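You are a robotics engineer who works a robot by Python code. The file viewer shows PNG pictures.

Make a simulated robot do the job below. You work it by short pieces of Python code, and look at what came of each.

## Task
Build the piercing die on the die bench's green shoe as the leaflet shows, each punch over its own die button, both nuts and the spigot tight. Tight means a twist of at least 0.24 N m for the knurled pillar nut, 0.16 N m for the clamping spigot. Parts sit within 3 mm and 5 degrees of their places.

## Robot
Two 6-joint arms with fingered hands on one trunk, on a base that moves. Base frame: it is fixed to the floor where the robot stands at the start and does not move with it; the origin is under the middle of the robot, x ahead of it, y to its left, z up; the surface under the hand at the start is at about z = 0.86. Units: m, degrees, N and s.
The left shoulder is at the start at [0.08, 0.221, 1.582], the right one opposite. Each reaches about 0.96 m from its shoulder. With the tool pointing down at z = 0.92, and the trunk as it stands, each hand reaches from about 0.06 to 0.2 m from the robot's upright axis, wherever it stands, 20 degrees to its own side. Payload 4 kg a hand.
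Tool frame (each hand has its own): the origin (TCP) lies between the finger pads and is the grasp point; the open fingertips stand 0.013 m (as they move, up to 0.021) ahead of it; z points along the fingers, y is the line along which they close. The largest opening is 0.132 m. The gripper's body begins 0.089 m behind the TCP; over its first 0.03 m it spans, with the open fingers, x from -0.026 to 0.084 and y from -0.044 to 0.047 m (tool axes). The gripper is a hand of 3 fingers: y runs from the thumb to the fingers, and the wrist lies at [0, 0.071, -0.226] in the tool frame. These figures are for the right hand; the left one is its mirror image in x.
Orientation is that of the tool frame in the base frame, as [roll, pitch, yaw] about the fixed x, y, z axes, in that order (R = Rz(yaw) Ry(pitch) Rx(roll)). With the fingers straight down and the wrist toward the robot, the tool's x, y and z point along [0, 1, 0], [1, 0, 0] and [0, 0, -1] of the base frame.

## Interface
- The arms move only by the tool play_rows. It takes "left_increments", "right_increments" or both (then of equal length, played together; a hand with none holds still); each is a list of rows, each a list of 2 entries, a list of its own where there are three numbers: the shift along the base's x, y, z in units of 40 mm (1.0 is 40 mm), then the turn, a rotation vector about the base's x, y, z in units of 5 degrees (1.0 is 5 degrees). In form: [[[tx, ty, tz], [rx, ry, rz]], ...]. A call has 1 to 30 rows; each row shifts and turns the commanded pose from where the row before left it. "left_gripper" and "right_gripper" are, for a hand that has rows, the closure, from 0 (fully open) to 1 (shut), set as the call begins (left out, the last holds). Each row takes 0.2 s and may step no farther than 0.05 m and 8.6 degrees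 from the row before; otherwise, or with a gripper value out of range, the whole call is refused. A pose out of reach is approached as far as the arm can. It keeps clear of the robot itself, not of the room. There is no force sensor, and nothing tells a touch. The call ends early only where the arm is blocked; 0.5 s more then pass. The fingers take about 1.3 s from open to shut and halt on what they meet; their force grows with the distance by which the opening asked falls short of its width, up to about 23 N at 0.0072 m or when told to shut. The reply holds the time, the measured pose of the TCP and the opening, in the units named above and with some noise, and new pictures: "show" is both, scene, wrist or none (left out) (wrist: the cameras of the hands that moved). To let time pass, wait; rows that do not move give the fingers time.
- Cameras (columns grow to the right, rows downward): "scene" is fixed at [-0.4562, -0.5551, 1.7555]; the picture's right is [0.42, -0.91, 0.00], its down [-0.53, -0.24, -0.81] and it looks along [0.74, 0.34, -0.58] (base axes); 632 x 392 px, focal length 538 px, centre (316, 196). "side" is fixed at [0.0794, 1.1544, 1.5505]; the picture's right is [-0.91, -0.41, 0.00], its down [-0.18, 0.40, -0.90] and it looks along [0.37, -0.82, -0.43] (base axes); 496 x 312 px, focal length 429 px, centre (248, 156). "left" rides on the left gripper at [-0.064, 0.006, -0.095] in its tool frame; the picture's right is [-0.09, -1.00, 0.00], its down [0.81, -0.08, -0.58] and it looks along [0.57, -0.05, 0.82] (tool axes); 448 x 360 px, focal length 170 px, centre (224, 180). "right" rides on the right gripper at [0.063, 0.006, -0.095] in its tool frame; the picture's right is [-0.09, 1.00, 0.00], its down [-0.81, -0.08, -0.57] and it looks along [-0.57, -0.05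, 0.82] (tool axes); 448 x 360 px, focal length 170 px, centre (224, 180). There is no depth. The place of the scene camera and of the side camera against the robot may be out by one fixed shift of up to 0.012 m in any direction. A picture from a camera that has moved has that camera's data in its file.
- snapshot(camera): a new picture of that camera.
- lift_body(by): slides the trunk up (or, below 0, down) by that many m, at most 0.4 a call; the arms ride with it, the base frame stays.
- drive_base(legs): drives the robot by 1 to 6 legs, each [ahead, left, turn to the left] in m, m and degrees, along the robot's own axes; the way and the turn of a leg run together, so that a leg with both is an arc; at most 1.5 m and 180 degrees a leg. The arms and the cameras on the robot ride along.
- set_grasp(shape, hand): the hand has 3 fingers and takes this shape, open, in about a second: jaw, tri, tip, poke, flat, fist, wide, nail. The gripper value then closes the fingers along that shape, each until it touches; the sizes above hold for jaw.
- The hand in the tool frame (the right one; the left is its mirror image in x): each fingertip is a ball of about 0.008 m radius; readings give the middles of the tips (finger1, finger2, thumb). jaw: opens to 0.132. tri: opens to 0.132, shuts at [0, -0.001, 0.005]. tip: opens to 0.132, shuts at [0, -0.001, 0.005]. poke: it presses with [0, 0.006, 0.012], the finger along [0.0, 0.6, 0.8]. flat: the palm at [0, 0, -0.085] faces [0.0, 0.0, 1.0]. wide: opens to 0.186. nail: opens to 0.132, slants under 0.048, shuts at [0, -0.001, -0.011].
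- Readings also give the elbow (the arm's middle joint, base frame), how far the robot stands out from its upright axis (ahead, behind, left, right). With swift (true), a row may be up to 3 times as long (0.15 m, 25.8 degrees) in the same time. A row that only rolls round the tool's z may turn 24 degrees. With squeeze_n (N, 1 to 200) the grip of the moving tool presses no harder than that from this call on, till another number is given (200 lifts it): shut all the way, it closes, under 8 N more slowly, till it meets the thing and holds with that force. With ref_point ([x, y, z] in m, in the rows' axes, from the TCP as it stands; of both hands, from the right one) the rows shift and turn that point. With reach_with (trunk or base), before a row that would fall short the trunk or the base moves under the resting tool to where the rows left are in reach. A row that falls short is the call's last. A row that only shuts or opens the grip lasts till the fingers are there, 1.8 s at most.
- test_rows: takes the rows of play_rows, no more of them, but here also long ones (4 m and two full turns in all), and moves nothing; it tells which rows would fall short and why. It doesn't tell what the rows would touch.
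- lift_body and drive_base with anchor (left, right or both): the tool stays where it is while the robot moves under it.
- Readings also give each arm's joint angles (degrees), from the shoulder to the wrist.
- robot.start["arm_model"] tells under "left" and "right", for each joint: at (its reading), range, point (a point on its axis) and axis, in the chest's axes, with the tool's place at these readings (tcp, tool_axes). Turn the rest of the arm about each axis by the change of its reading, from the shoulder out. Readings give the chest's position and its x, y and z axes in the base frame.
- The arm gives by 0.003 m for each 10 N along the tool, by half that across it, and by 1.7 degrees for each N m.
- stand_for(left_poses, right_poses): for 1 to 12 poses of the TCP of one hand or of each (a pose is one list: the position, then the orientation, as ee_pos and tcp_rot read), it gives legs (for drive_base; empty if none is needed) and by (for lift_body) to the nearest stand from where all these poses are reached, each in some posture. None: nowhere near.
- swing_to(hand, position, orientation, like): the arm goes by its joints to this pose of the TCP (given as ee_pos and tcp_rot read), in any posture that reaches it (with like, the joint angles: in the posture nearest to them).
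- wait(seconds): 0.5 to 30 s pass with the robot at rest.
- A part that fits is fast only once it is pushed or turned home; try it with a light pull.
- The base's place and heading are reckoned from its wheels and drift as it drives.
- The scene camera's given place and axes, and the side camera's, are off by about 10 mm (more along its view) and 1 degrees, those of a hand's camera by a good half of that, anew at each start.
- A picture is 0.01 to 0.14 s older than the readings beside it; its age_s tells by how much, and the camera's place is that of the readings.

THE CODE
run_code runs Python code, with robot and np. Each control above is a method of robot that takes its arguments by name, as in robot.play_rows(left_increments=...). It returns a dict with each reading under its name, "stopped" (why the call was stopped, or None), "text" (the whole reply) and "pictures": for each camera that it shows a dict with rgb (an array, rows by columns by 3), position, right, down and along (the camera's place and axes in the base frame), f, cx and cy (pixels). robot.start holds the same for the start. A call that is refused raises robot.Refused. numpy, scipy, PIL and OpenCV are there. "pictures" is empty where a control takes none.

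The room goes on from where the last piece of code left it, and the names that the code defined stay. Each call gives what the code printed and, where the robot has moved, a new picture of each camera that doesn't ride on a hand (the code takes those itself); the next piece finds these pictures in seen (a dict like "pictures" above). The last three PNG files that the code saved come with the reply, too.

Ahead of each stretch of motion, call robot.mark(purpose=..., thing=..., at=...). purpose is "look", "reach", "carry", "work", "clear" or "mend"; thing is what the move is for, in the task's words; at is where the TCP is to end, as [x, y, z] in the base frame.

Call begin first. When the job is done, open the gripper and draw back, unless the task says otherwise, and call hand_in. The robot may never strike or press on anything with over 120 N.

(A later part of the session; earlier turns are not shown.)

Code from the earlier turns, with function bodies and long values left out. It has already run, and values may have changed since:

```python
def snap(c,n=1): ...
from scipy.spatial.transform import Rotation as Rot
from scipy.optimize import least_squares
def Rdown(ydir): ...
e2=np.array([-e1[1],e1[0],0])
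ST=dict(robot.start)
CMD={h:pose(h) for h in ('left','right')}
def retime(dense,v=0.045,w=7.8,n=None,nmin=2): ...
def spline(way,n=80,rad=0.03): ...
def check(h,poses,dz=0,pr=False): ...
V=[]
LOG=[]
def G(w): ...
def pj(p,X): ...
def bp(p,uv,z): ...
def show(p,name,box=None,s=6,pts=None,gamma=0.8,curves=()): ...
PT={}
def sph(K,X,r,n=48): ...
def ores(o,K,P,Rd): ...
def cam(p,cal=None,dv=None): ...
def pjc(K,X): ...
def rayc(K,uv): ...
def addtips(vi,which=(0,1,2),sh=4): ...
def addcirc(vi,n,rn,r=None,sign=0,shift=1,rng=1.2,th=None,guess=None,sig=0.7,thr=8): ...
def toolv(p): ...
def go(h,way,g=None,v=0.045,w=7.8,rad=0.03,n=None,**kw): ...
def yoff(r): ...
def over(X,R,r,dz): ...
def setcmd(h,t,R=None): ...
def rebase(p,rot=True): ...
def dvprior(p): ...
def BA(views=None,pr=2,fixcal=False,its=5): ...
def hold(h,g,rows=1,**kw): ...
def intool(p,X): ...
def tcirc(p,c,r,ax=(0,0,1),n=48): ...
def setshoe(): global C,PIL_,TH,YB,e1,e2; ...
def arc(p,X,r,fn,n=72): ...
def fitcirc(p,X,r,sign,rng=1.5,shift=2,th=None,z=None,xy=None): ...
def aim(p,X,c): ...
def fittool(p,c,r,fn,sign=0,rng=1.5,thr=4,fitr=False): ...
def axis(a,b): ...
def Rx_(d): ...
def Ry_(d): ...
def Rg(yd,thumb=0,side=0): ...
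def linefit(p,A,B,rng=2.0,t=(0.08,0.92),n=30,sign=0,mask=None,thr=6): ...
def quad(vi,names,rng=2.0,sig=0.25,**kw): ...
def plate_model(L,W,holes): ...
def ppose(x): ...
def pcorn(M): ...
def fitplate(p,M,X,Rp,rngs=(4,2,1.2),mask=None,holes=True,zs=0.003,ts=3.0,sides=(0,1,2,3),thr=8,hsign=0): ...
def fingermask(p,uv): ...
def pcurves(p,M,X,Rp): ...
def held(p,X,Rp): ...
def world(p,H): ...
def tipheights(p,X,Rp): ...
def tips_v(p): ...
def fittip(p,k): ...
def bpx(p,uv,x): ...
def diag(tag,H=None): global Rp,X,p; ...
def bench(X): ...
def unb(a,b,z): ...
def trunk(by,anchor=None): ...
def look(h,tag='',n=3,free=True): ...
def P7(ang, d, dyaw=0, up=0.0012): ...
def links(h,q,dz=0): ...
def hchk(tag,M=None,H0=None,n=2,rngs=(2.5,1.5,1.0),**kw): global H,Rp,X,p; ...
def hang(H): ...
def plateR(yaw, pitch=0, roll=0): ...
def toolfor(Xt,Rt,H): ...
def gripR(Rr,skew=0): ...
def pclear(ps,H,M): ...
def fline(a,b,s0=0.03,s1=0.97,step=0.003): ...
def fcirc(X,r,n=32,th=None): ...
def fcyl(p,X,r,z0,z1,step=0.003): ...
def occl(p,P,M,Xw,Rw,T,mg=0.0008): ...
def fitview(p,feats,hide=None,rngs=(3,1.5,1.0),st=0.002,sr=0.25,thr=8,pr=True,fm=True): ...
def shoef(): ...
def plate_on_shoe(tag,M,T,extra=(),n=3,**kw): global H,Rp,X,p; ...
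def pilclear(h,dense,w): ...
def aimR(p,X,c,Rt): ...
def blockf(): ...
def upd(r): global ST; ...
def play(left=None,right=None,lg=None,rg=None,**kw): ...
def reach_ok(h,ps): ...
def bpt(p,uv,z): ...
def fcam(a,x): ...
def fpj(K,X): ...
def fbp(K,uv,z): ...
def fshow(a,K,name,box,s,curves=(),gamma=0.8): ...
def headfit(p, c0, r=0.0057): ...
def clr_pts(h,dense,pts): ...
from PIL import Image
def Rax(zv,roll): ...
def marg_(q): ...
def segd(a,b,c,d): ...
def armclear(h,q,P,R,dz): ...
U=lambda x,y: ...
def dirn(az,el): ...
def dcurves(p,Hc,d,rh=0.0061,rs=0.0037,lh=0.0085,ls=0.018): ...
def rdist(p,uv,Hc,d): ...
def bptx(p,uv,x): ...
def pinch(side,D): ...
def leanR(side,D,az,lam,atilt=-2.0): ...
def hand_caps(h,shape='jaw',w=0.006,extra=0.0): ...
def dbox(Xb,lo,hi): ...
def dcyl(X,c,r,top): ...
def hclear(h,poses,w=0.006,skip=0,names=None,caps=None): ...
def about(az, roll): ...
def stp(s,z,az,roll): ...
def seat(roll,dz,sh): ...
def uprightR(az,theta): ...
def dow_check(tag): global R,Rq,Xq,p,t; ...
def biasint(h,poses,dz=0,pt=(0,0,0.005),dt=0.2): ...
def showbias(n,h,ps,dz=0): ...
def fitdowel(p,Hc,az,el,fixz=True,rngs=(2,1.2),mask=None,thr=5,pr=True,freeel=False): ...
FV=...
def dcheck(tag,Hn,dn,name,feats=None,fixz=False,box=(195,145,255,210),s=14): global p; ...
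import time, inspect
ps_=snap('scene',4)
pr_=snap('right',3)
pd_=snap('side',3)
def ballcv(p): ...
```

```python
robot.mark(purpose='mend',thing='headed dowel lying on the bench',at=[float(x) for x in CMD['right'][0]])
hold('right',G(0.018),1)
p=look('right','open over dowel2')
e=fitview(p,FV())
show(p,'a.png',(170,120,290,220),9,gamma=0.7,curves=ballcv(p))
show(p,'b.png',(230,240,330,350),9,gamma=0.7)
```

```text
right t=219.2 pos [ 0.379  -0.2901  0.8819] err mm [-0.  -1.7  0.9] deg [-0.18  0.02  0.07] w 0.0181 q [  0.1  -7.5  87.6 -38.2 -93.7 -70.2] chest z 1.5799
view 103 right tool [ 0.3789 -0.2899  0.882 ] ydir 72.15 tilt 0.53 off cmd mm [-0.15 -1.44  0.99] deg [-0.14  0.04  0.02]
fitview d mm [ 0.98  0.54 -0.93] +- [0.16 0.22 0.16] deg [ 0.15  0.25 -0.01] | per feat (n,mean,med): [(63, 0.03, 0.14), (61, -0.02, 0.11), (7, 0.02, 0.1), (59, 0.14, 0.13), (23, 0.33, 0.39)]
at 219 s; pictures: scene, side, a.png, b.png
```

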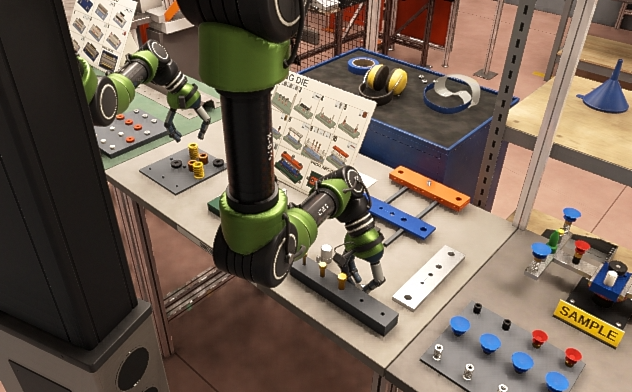

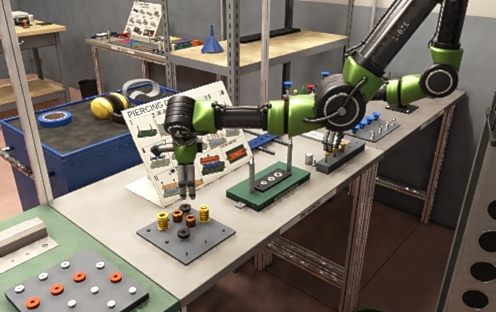

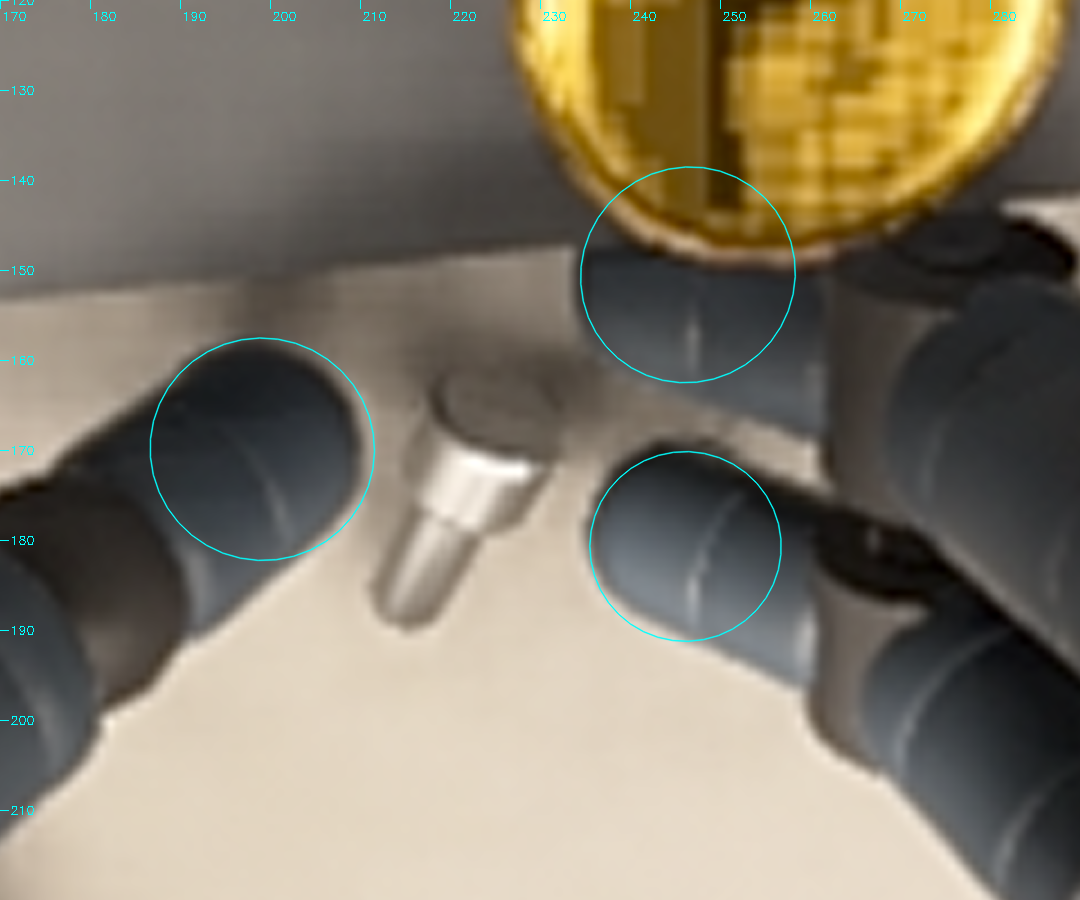

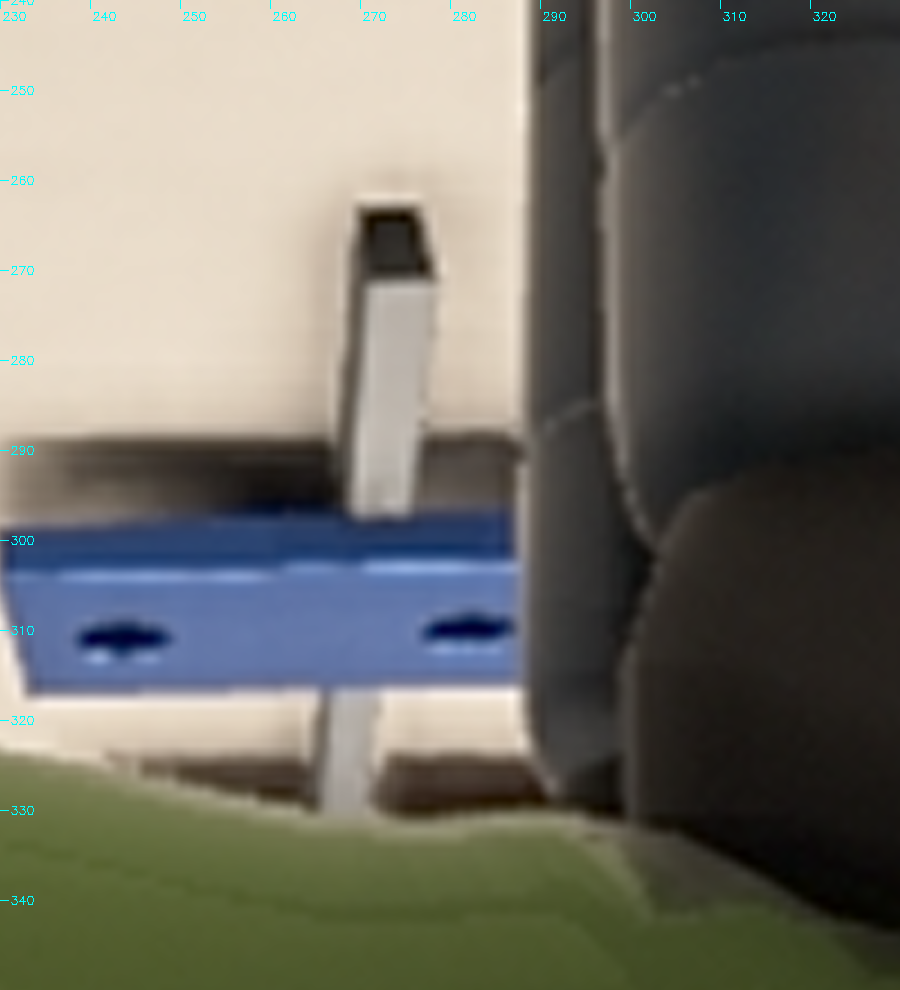

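```python
for uv,z in (((270,263),0.8612),((276.6,263),0.8612),((270.7,271),0.8732),((278.3,271),0.8732),((269,297),0.8732),((275.5,297),0.8732)):
    print(uv,np.round(bench(bp(p,np.array([uv],float),z).reshape(3)),4))
H0=unb(0.451,-0.1666,0.8677)
Hn,azn,eln=fitdowel(p,H0,314,-8)
t,R=toolv(p);print('tool',bench(t),'head in tool',R.T@(Hn-t))
show(p,'a.png',(200,150,245,200),20,gamma=0.8,curves=dcurves(p,Hn,dirn(azn,eln),lh=0.009,rs=0.0039))
show(p,'b.png',(375,125,445,175),15,gamma=1.0)
show(V[92],'c.png',(200,135,250,165),20,gamma=1.0)
```

```text
(270, 263) [ 0.6029 -0.1242  0.8612]
(276.6, 263) [ 0.6036 -0.1158  0.8612]
(270.7, 271) [ 0.5993 -0.126   0.8732]
(278.3, 271) [ 0.6    -0.1168  0.8732]
(269, 297) [ 0.6734 -0.1252  0.8732]
(275.5, 297) [ 0.674  -0.1157  0.8732]
dowel [ 0.4528 -0.1677  0.8677] az 314.6 el -8.0 n 47 med 0.18
tool [ 0.4467 -0.1672  0.8808] head in tool [-0.0062 -0.0002  0.013 ]
at 219 s; pictures: a.png, b.png, c.png
```

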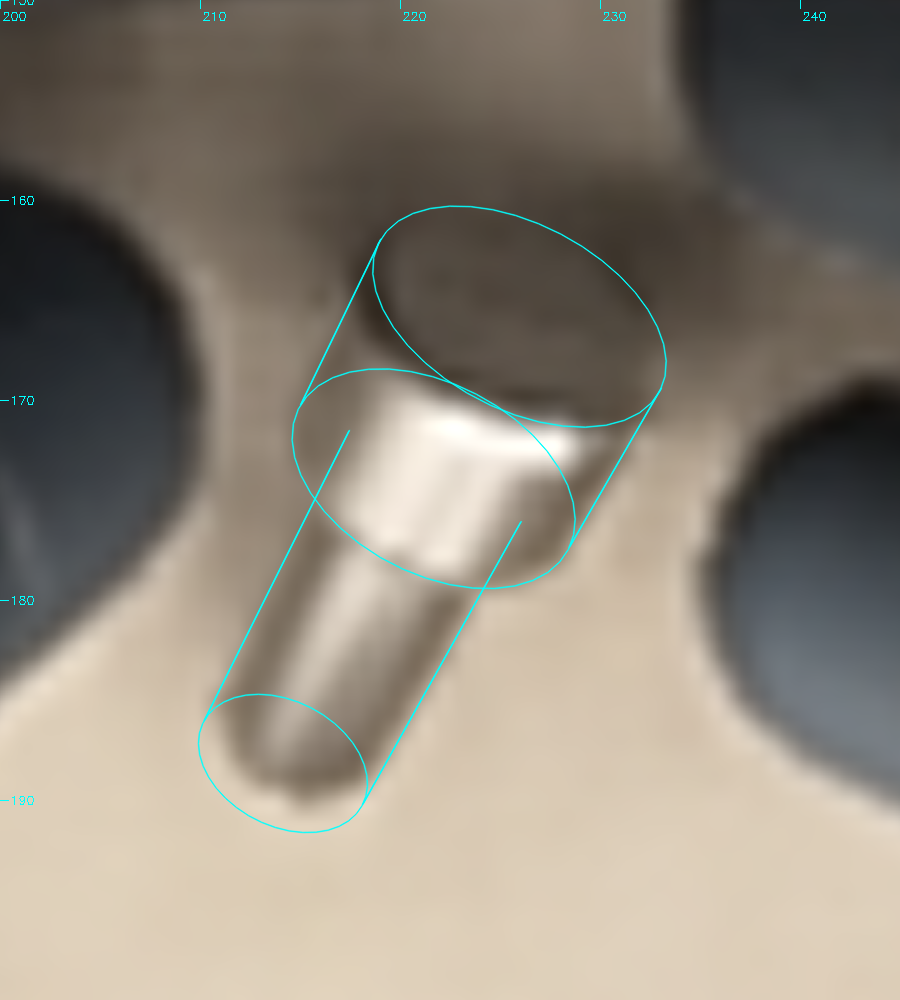

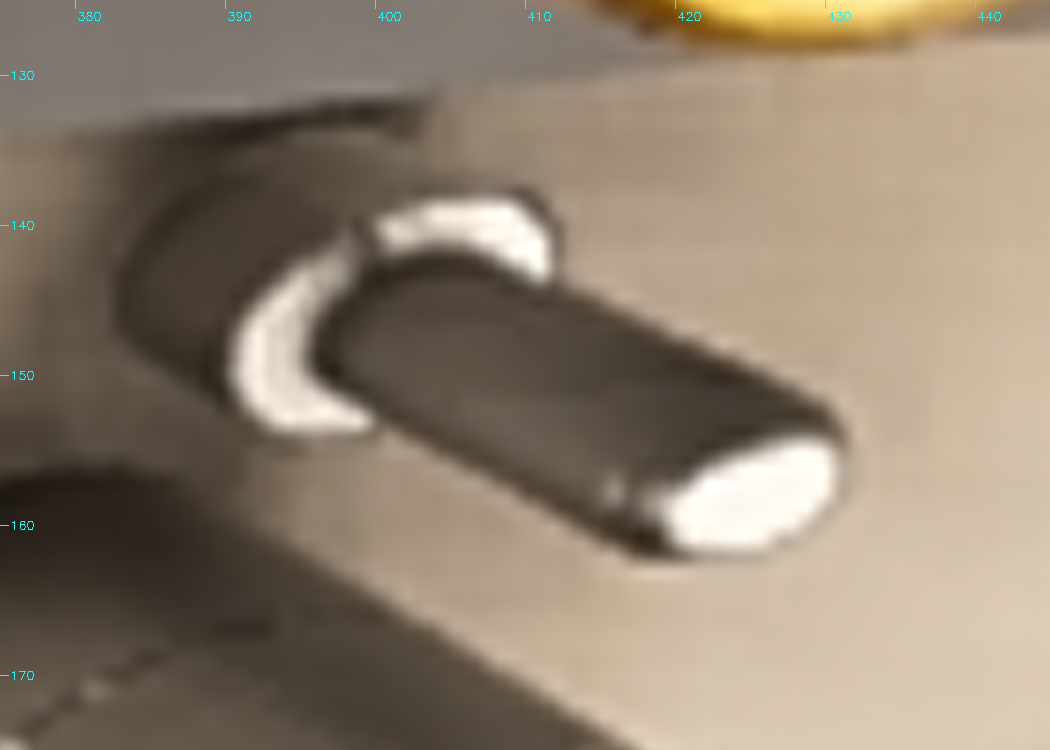

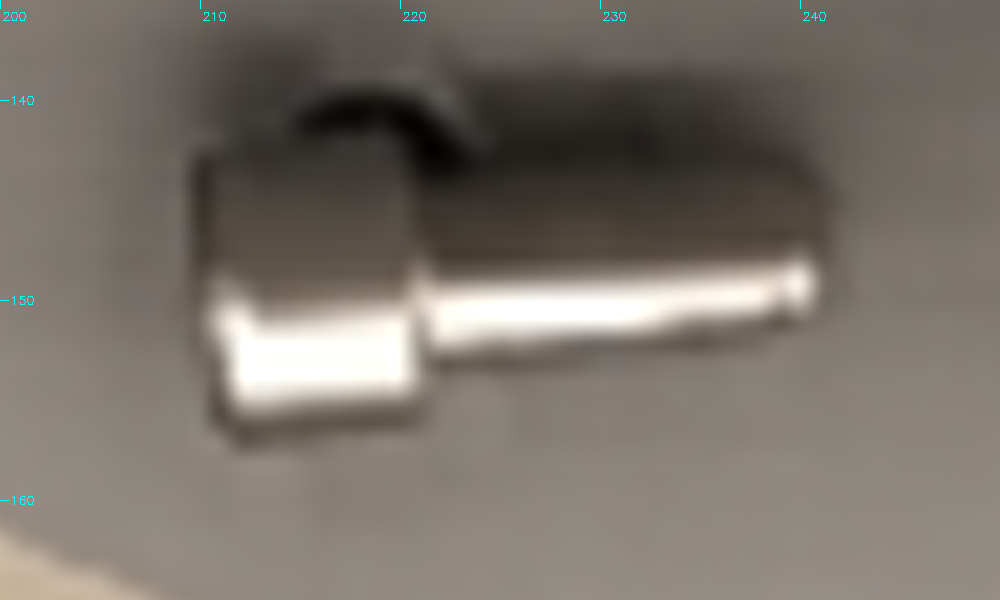

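```python
ZT=0.8612
c0,R0=CMD['right'];t,R=toolv(p)
cH=np.array([-0.0062,0.0004,0.0072])      # head centre in the tool while the tips skim the bench
Rt0=Rdown(azn-314.6+72.4)
a0=aimR(p,Hn,cH,Rt0)
HE=unb(0.5757,-0.1207,Hn[2]);Rt1=Rdown(101.2)
a1=aimR(p,HE,cH,Rt1)
print(a0[0]-c0,a1[0])
ps=retime(spline([a0,a1]),0.022,7)
print(len(ps),check('right',ps),hclear('right',ps,skip=3))
robot.mark(purpose='mend',thing='headed dowel: slide it to the rail',at=[float(x) for x in a1[0]])
go('right',[a0],v=0.01)
hold('right',G(0.004),1,squeeze_n=3)
print(ST['right_fingertips'])
p=look('right','pinch for drag',free=False);fitview(p,FV(),pr=False)
H1_,az1_,el1_=fitdowel(p,Hn,azn,-8);t,R=toolv(p);print(bench(t),R.T@(H1_-t))
show(p,'a.png',(190,140,260,205),14,gamma=0.8,curves=dcurves(p,H1_,dirn(az1_,el1_),lh=0.009,rs=0.0039)+ballcv(p))
```

```text
[-0.0003 -0.0007 -0.0059] [ 0.5099 -0.2827  0.8752]
8 23.44753381943626 {'block': (np.float64(7.2), 7), 'table': (np.float64(10.0), 39), 'Pl': (np.float64(22.4), 14)}
right t=220.1 pos [ 0.3778 -0.29    0.8742] err mm [-0.9 -0.9 -1. ] deg [-0.55  0.16 -0.15] w 0.0181 q [ -0.1  -7.6  86.6 -38.3 -92.6 -69. ] chest z 1.5799
right t=220.8 pos [ 0.378  -0.2901  0.8742] err mm [-0.7 -1.  -1. ] deg [-0.55  0.16 -0.25] w 0.0092 q [ -0.1  -7.6  86.6 -38.3 -92.5 -69. ] chest z 1.5799
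[[0.0123, 0.0109, 0.0048], [-0.0117, 0.0123, 0.005], [0.0009, -0.0118, 0.0039]]
view 104 right tool [ 0.3792 -0.2892  0.874 ] ydir 72.10 tilt 0.59 off cmd mm [ 0.51 -0.14 -1.11] deg [-0.54  0.08 -0.25]
dowel [ 0.4528 -0.1677  0.8677] az 312.3 el -8.0 n 41 med 0.25
[ 0.4471 -0.1673  0.8747] [-0.0057 -0.0002  0.007 ]
at 221 s; pictures: scene, side, a.png
```

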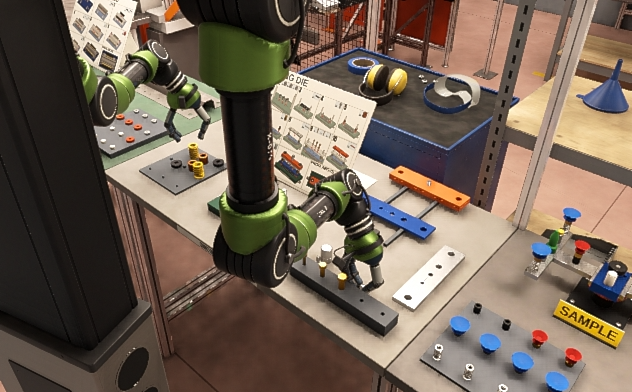

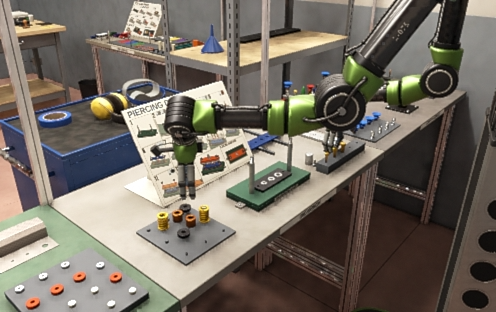

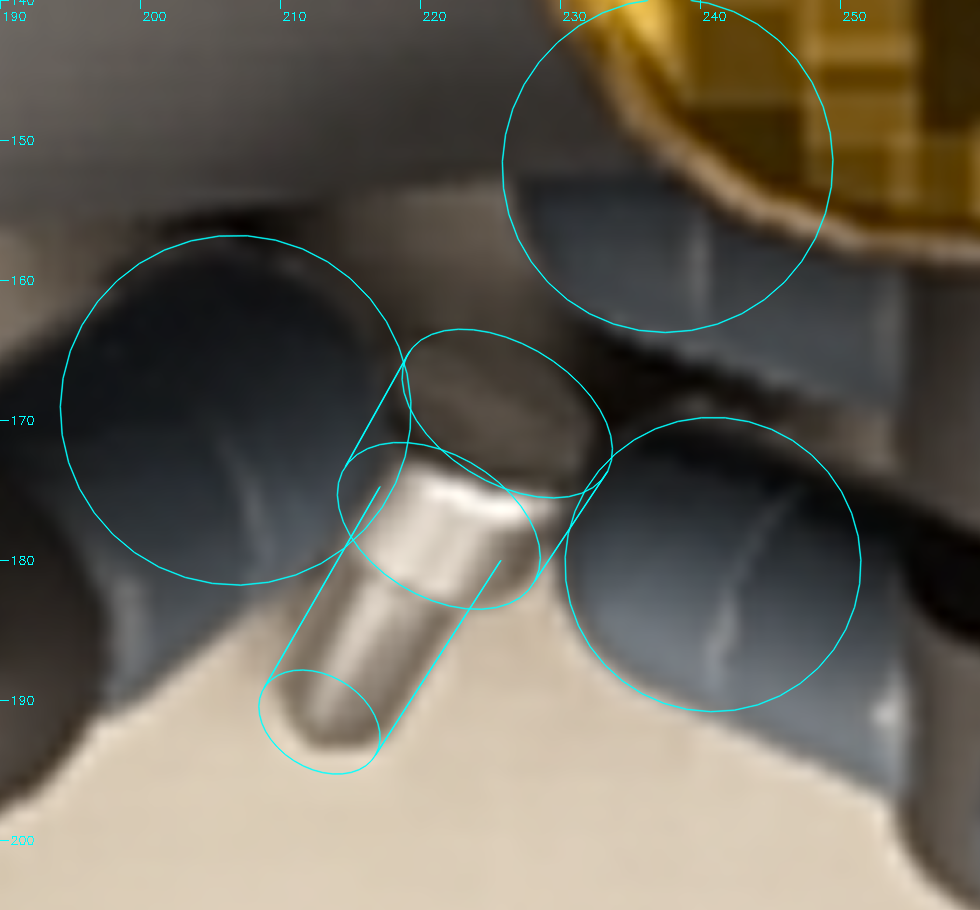

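```python
t,R=toolv(p)
cH=R.T@(H1_-t)
a1=aimR(p,unb(0.5750,-0.1207,H1_[2]+0.0004),cH,Rdown(102.0))
ps=retime(spline([CMD['right'],a1]),0.02,7)
print(len(ps),reach_ok('right',ps))
play(right=ps)
print(ST['right_fingertips'])
p=look('right','at rail',free=False)
t,R=toolv(p);print(bench(t))
show(p,'a.png',(170,130,290,250),9,gamma=0.8,curves=ballcv(p))
show(p,'b.png')
```

```text
9 True
right t=223.2 pos [ 0.5077 -0.2836  0.8758] err mm [-1.3 -1.2  0.2] deg [-0.3  -0.36 -0.13] w 0.0084 q [ -0.7   6.9  70.9 -40.8 -73.  -90.5] chest z 1.5799
[[0.0124, 0.0108, 0.0037], [-0.0117, 0.0123, 0.005], [-0.0002, -0.0113, 0.0034]]
view 105 right tool [ 0.508  -0.2836  0.8766] ydir 102.02 tilt 0.49 off cmd mm [-1.01 -1.22  1.04] deg [-0.25 -0.37 -0.21]
[ 0.5683 -0.1249  0.8766]
at 223 s; pictures: scene, side, a.png, b.png
```

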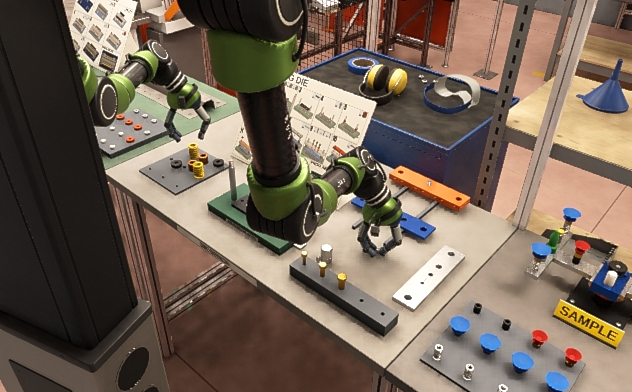

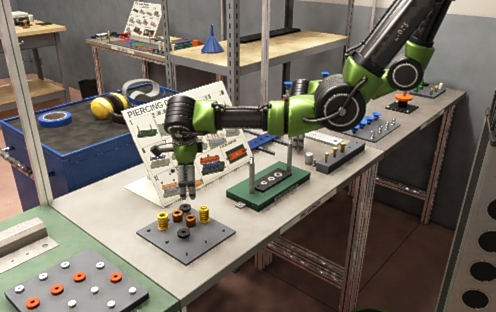

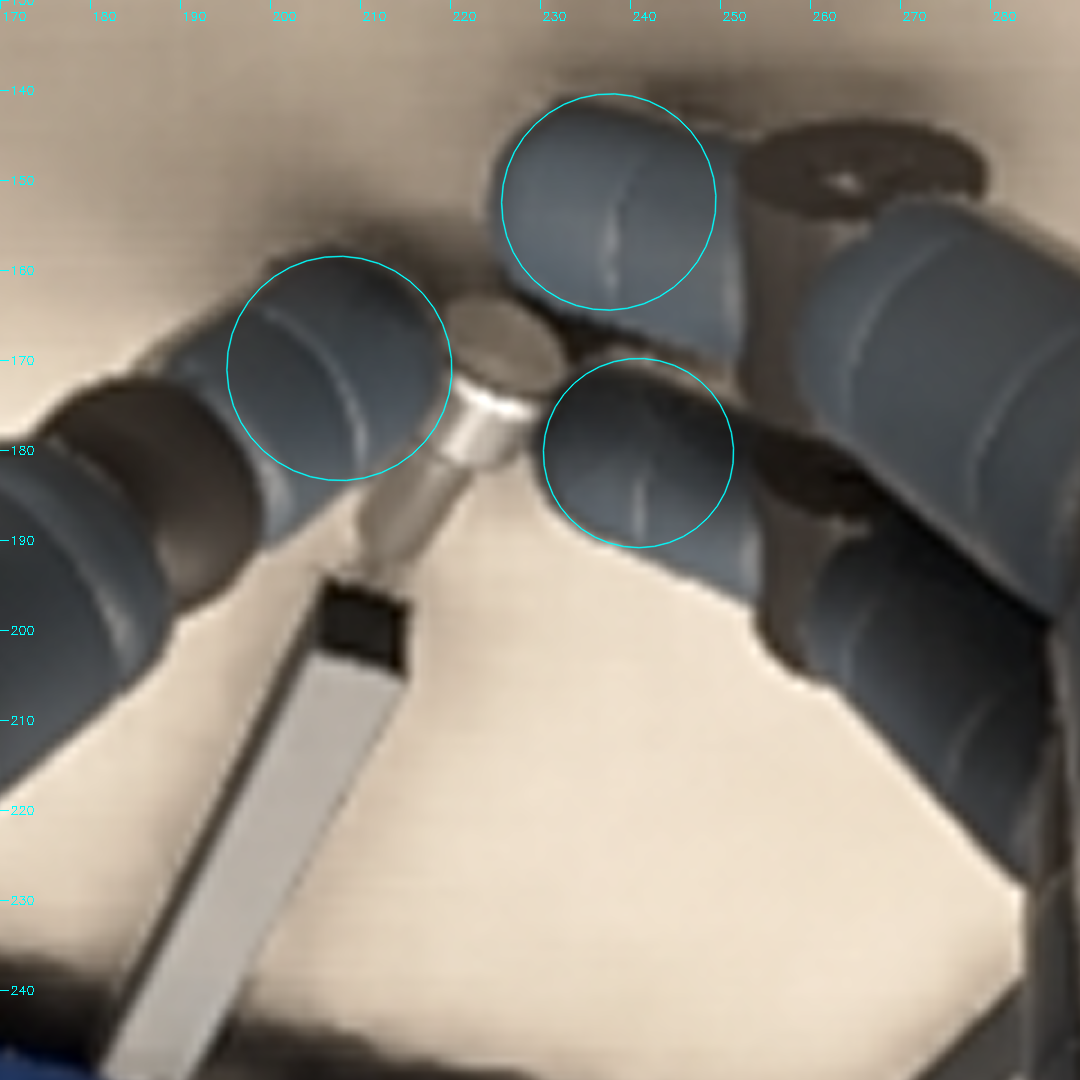

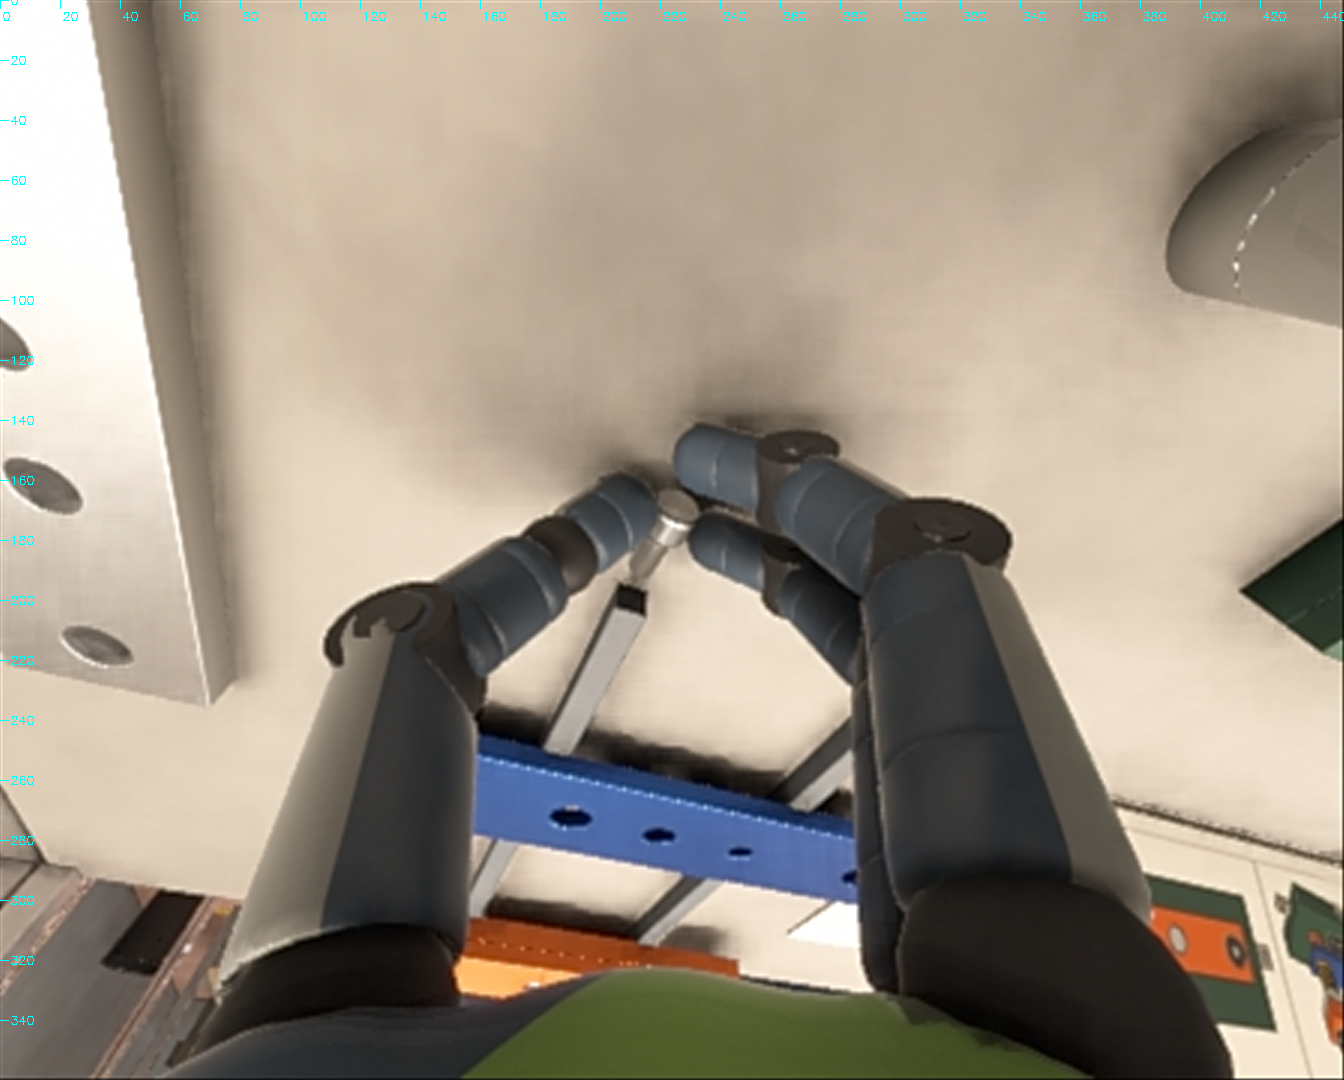

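```python
def FW(): return [fline(PT['wFN'],PT['wFF']),fline(PT['wFF'],PT['wNF']),fcirc(np.r_[PT['wh_l'][:2],0.8711],0.0073),fcirc(np.r_[PT['wh_R'][:2],0.8711],0.0085),fcirc(np.r_[PT['wh_m'][:2],0.8711],0.0057),fline(PT['shFR'],PT['shFL']),fline(PT['shFR'],PT['shNR'])]
dv0=p['dv'].copy()
e=fitview(p,FW())
t,R=toolv(p);print('tool',bench(t))
show(p,'b.png',pts=e,curves=[pj(p,f[0]) for f in FW()[:5]])
show(p,'a.png',(195,155,245,215),18,gamma=0.8)
```

```text
fitview d mm [ 0.6   0.82 -0.83] +- [0.41 0.6  0.77] deg [-0.    0.28  0.1 ] | per feat (n,mean,med): [(31, 0.28, 0.39), (16, -0.19, 0.14), (27, 0.1, 0.12), (30, -0.11, 0.47), (13, 0.05, 0.13)]
tool [ 0.5681 -0.124   0.8755]
at 223 s; pictures: b.png, a.png
```

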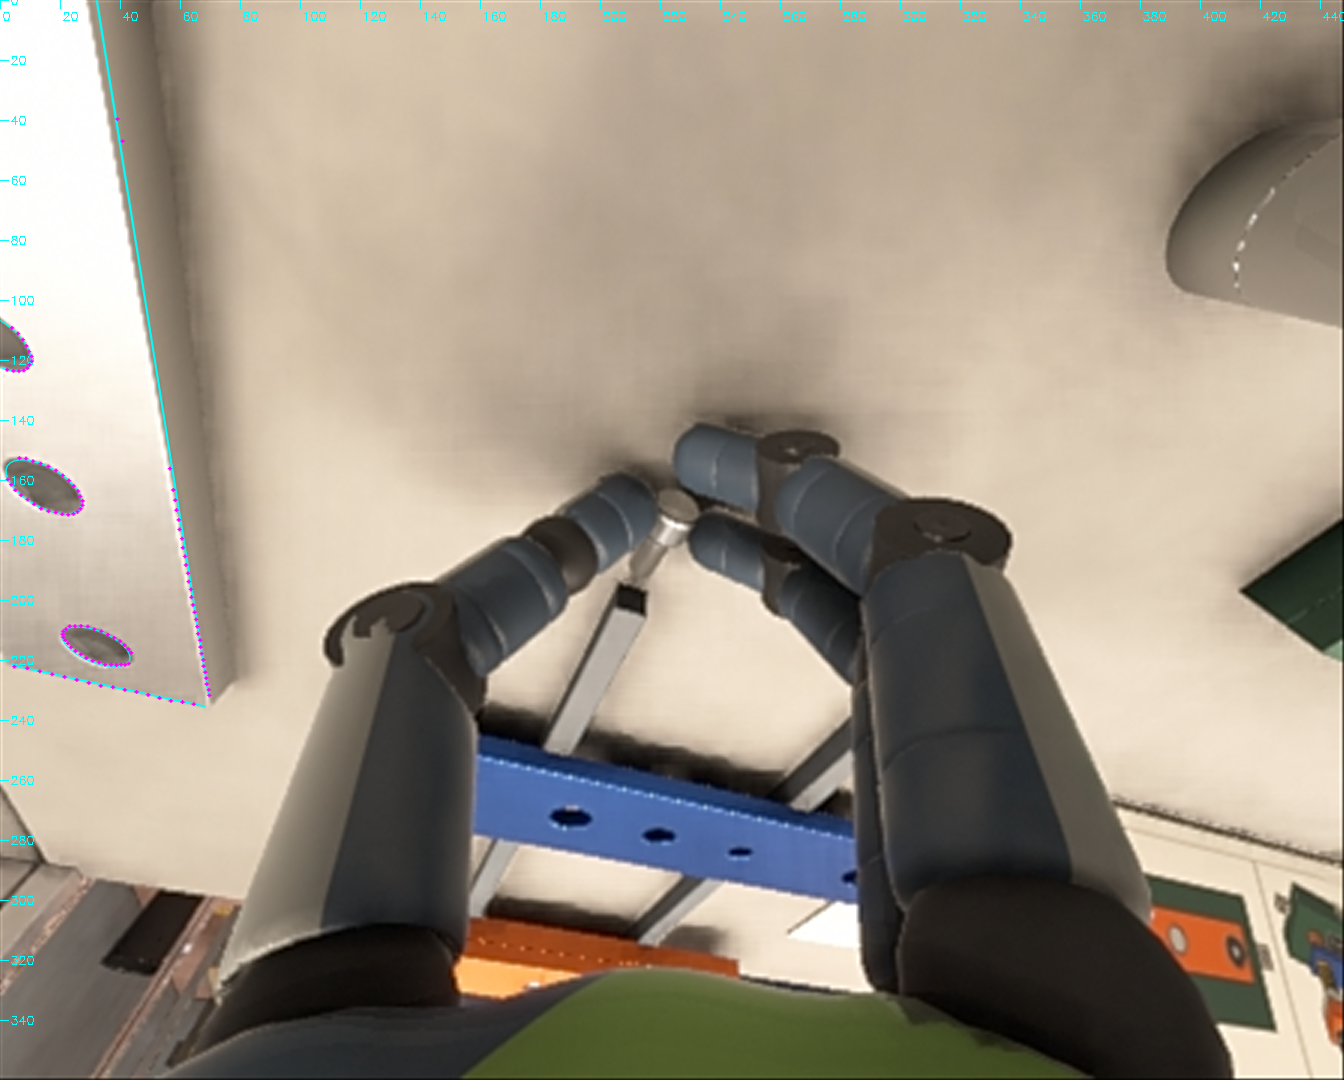

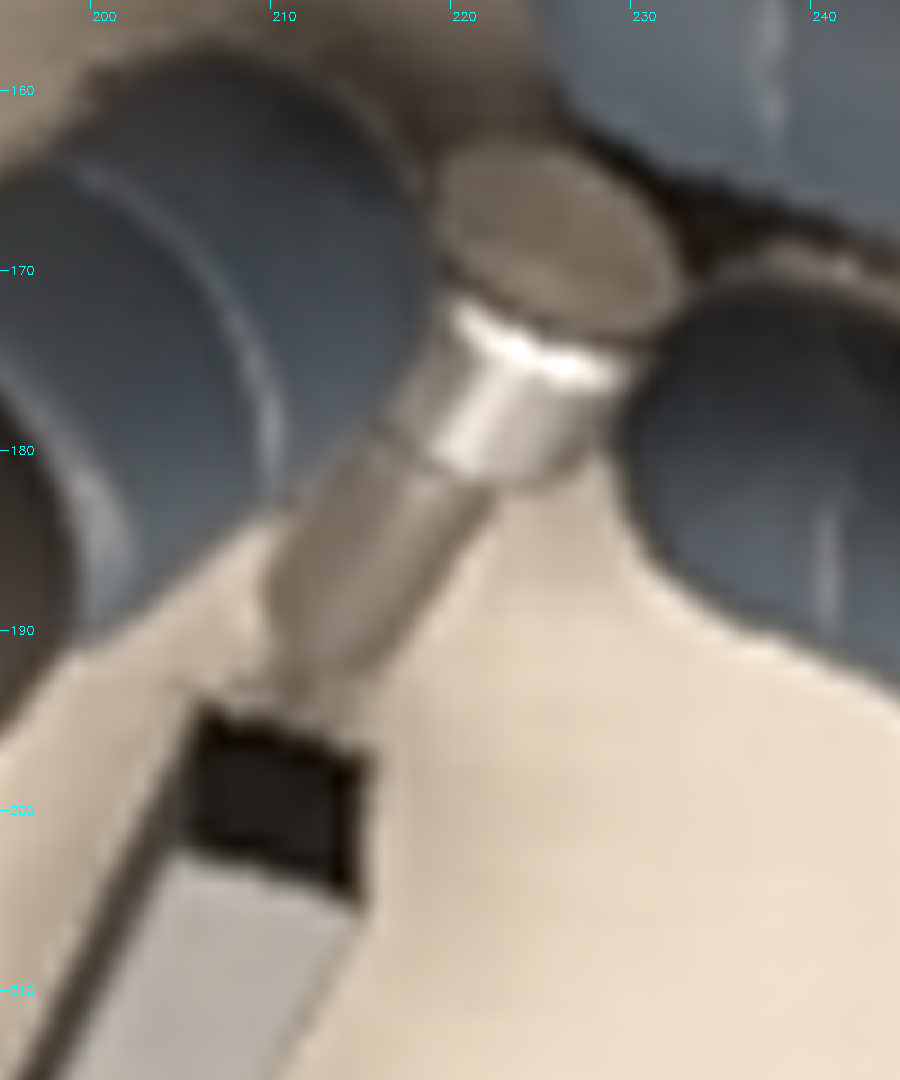

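```python
pa,pb=V[103],V[105]
obs=[(pa,[(270,263),(276.6,263),(270.7,271),(278.3,271)]),(pb,[(206.0,194.0),(215.6,196.9),(204.6,202.3),(215.1,205.3)])]
def railpts(x): return np.array([unb(x[0],x[1]-x[2]/2,x[3]),unb(x[0],x[1]+x[2]/2,x[3]),unb(x[0],x[1]-x[2]/2,x[3]+x[4]),unb(x[0],x[1]+x[2]/2,x[3]+x[4])])
for use in (obs,obs[1:]):
    f=lambda x:np.r_[np.concatenate([(pj(q,railpts(x))-np.array(uv)).ravel() for q,uv in use]),(x[3]-0.8612)/0.001]
    s=least_squares(f,[0.602,-0.121,0.009,0.8612,0.012],x_scale=1e-3);print(np.round(s.x,4),np.round(s.fun,1))
Hn,azn,eln=fitdowel(p,unb(0.574,-0.121,0.8677),343,-8)
t,R=toolv(p);print('head in tool',R.T@(Hn-t),'tip',bench(Hn+0.0225*dirn(azn,eln)))
show(p,'a.png',(195,155,245,215),18,gamma=0.8,curves=dcurves(p,Hn,dirn(azn,eln),lh=0.009,rs=0.0039)+[pj(p,railpts(s.x)[[0,1,3,2]])])
```

```text
[ 0.6038 -0.1205  0.0091  0.861   0.0103] [-0.7  0.2 -0.2 -0.1  0.3  0.3  0.1  0.   0.  -0.  -0.   0.2  0.3 -0.3 -0.  -0.1 -0.2]
[ 0.6035 -0.1206  0.0092  0.8612  0.0107] [-0.1 -0.1 -0.   0.1  0.2 -0.1 -0.1  0.1  0. ]
dowel [ 0.5727 -0.1218  0.8677] az 342.7 el -8.0 n 38 med 0.19
head in tool [-0.005  -0.0004  0.0078] tip [ 0.595  -0.1221  0.8646]
at 223 s; pictures: a.png
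```

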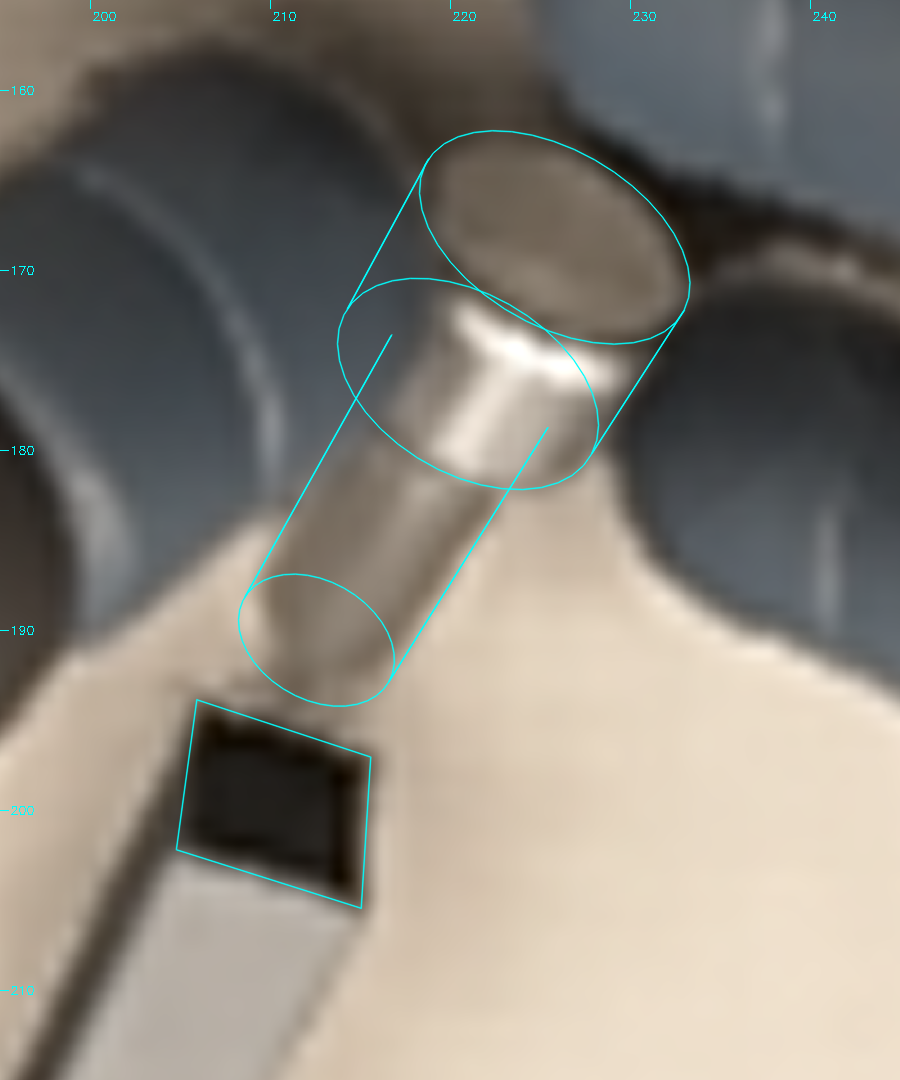

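```python
RE=(0.6036,-0.1206)
WC=0.012
F1=np.array([0.012,WC/2+0.0083,0.005])
def cageR(lam): return Rot.from_rotvec(e2*np.radians(lam)).as_matrix()@Rdown(111.3)
def ballpos(th,interf,e2_=None):
    a=np.radians(th);xw=max(0.0028*np.sin(a),0.0039*np.sin(a)-0.0025*np.cos(a));zt=max(0.0028*np.cos(a),0.0039*np.cos(a)-0.0025*np.sin(a))
    L=0.035-interf
    return unb(RE[0]-xw-L*np.cos(a),RE[1] if e2_ is None else e2_,ZT+zt+L*np.sin(a))
t,R=toolv(p);print('F1 now',bench(t+R@F1))
m1=aimR(p,unb(0.5575,-0.1218,0.8708),F1,cageR(0))
m2=aimR(p,ballpos(10.5,0.0010,-0.1212),F1,cageR(0))
print(bench(ballpos(10.5,0.001)))
ps=retime(spline([CMD['right'],m1,m2],rad=0.003),0.004,4)
print(len(ps),reach_ok('right',ps))
robot.mark(purpose='mend',thing='headed dowel: tip it upright against the rail',at=[float(x) for x in m2[0]])
play(right=ps,rg=G(WC),squeeze_n=200)
print(ST['right_fingertips'])
p=look('right','in corner',free=False);fitview(p,FW(),st=0.001)
t,R=toolv(p);print('F1',bench(t+R@F1))
Hn,azn,eln=fitdowel(p,unb(0.581,-0.1212,0.8679),343,-9)
print('tip',bench(Hn+0.0225*dirn(azn,eln)))
RX=[0.6036,-0.1206,0.0092,0.8612,0.0106]
show(p,'a.png',(185,135,265,215),13,gamma=0.8,curves=dcurves(p,Hn,dirn(azn,eln),lh=0.009,rs=0.0039)+[pj(p,railpts(RX)[[0,1,3,2]])]+ballcv(p))
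```

```text
F1 now [ 0.5507 -0.1172  0.8705]
[ 0.5697 -0.1206  0.8708]
7 True
right t=225.0 pos [ 0.5259 -0.2913  0.8749] err mm [-1.8 -2.1 -1. ] deg [-0.09  0.04 -0.11] w 0.0112 q [  0.7   8.4  68.9 -40.4 -66.1 -98.7] chest z 1.5789
[[0.0123, 0.0143, 0.0041], [-0.0123, 0.0147, 0.0054], [-0.0002, -0.0152, 0.004]]
view 106 right tool [ 0.5258 -0.2908  0.8752] ydir 111.29 tilt 0.19 off cmd mm [-1.81 -1.66 -0.69] deg [-0.09 -0.01 -0.11]
fitview d mm [0.97 1.16 0.44] +- [0.23 0.53 0.25] deg [0.13 0.3  0.01] | per feat (n,mean,med): [(15, 0.22, 0.18), (9, -0.15, 0.21), (9, 0.12, 0.17), (13, 0.31, 0.58), (4, -0.09, 0.09), (2, -0.04, 0.04)]
F1 [ 0.5692 -0.1213  0.8705]
dowel [ 0.5813 -0.1207  0.8679] az 336.6 el -9.0 n 35 med 0.36
tip [ 0.6034 -0.1233  0.8644]
at 225 s; pictures: scene, side, a.png
```

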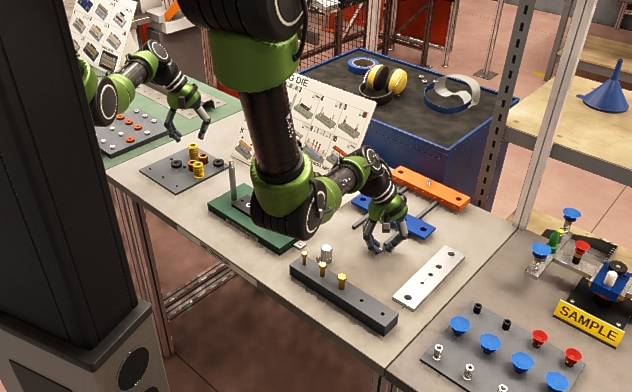

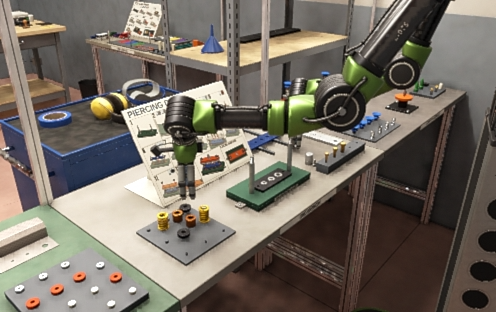

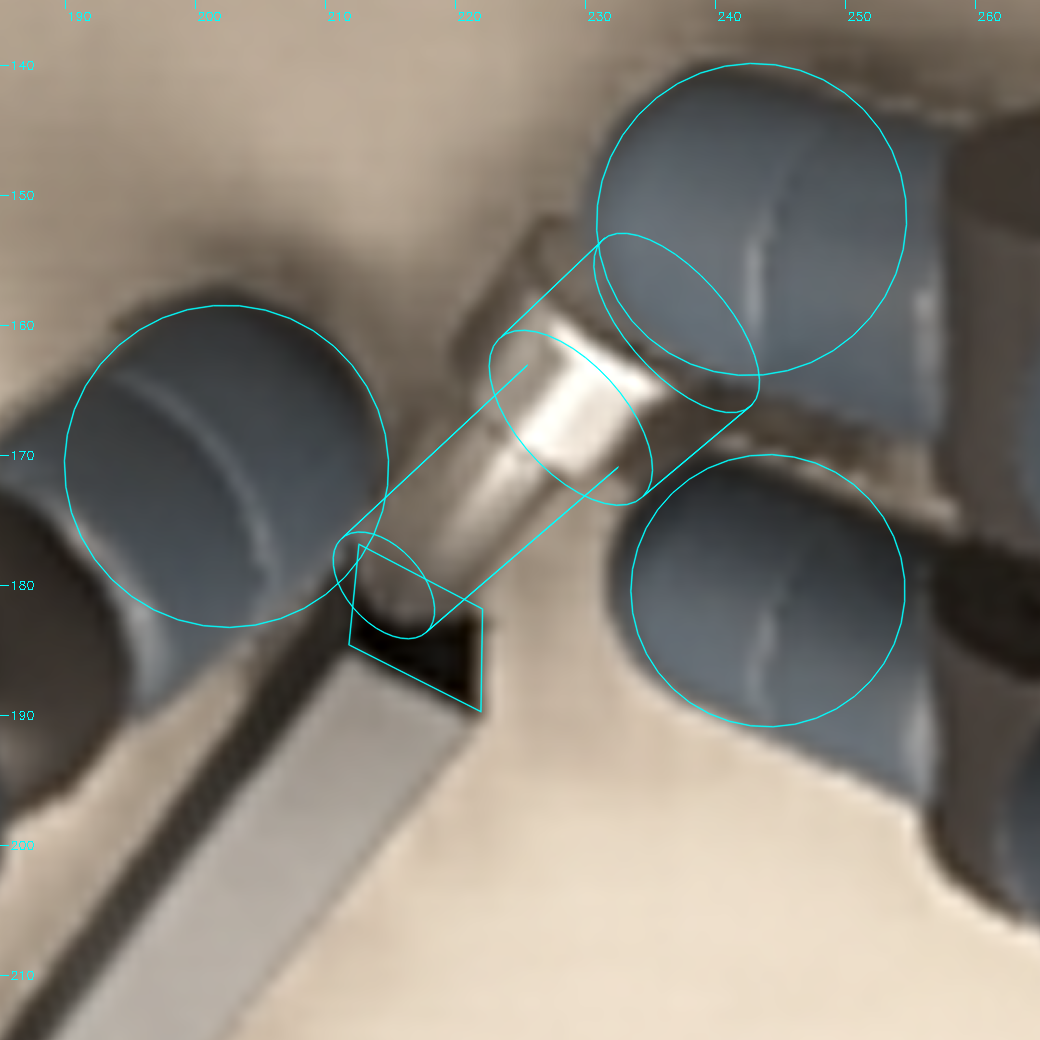

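```python
Hn,azn,eln=fitdowel(p,unb(0.581,-0.1238,0.8679),348,-8.5,rngs=(1.3,1.0),mask=lambda uv:~((uv[:,0]>229)&(uv[:,1]<163)))
print('tip',bench(Hn+0.0225*dirn(azn,eln)),'face',bench(Hn-0.0045*dirn(azn,eln)))
t,R=toolv(p)
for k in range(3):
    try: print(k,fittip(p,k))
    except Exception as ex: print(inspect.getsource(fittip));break
show(p,'a.png',(200,140,255,195),18,gamma=0.6,curves=dcurves(p,Hn,dirn(azn,eln),lh=0.009,rs=0.0039))
show(p,'b.png',(200,140,255,195),18,gamma=0.6)
```

```text
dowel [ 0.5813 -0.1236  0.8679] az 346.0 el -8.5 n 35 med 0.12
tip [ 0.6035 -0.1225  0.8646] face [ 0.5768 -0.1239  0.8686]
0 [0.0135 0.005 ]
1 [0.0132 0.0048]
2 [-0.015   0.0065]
at 225 s; pictures: a.png, b.png
```

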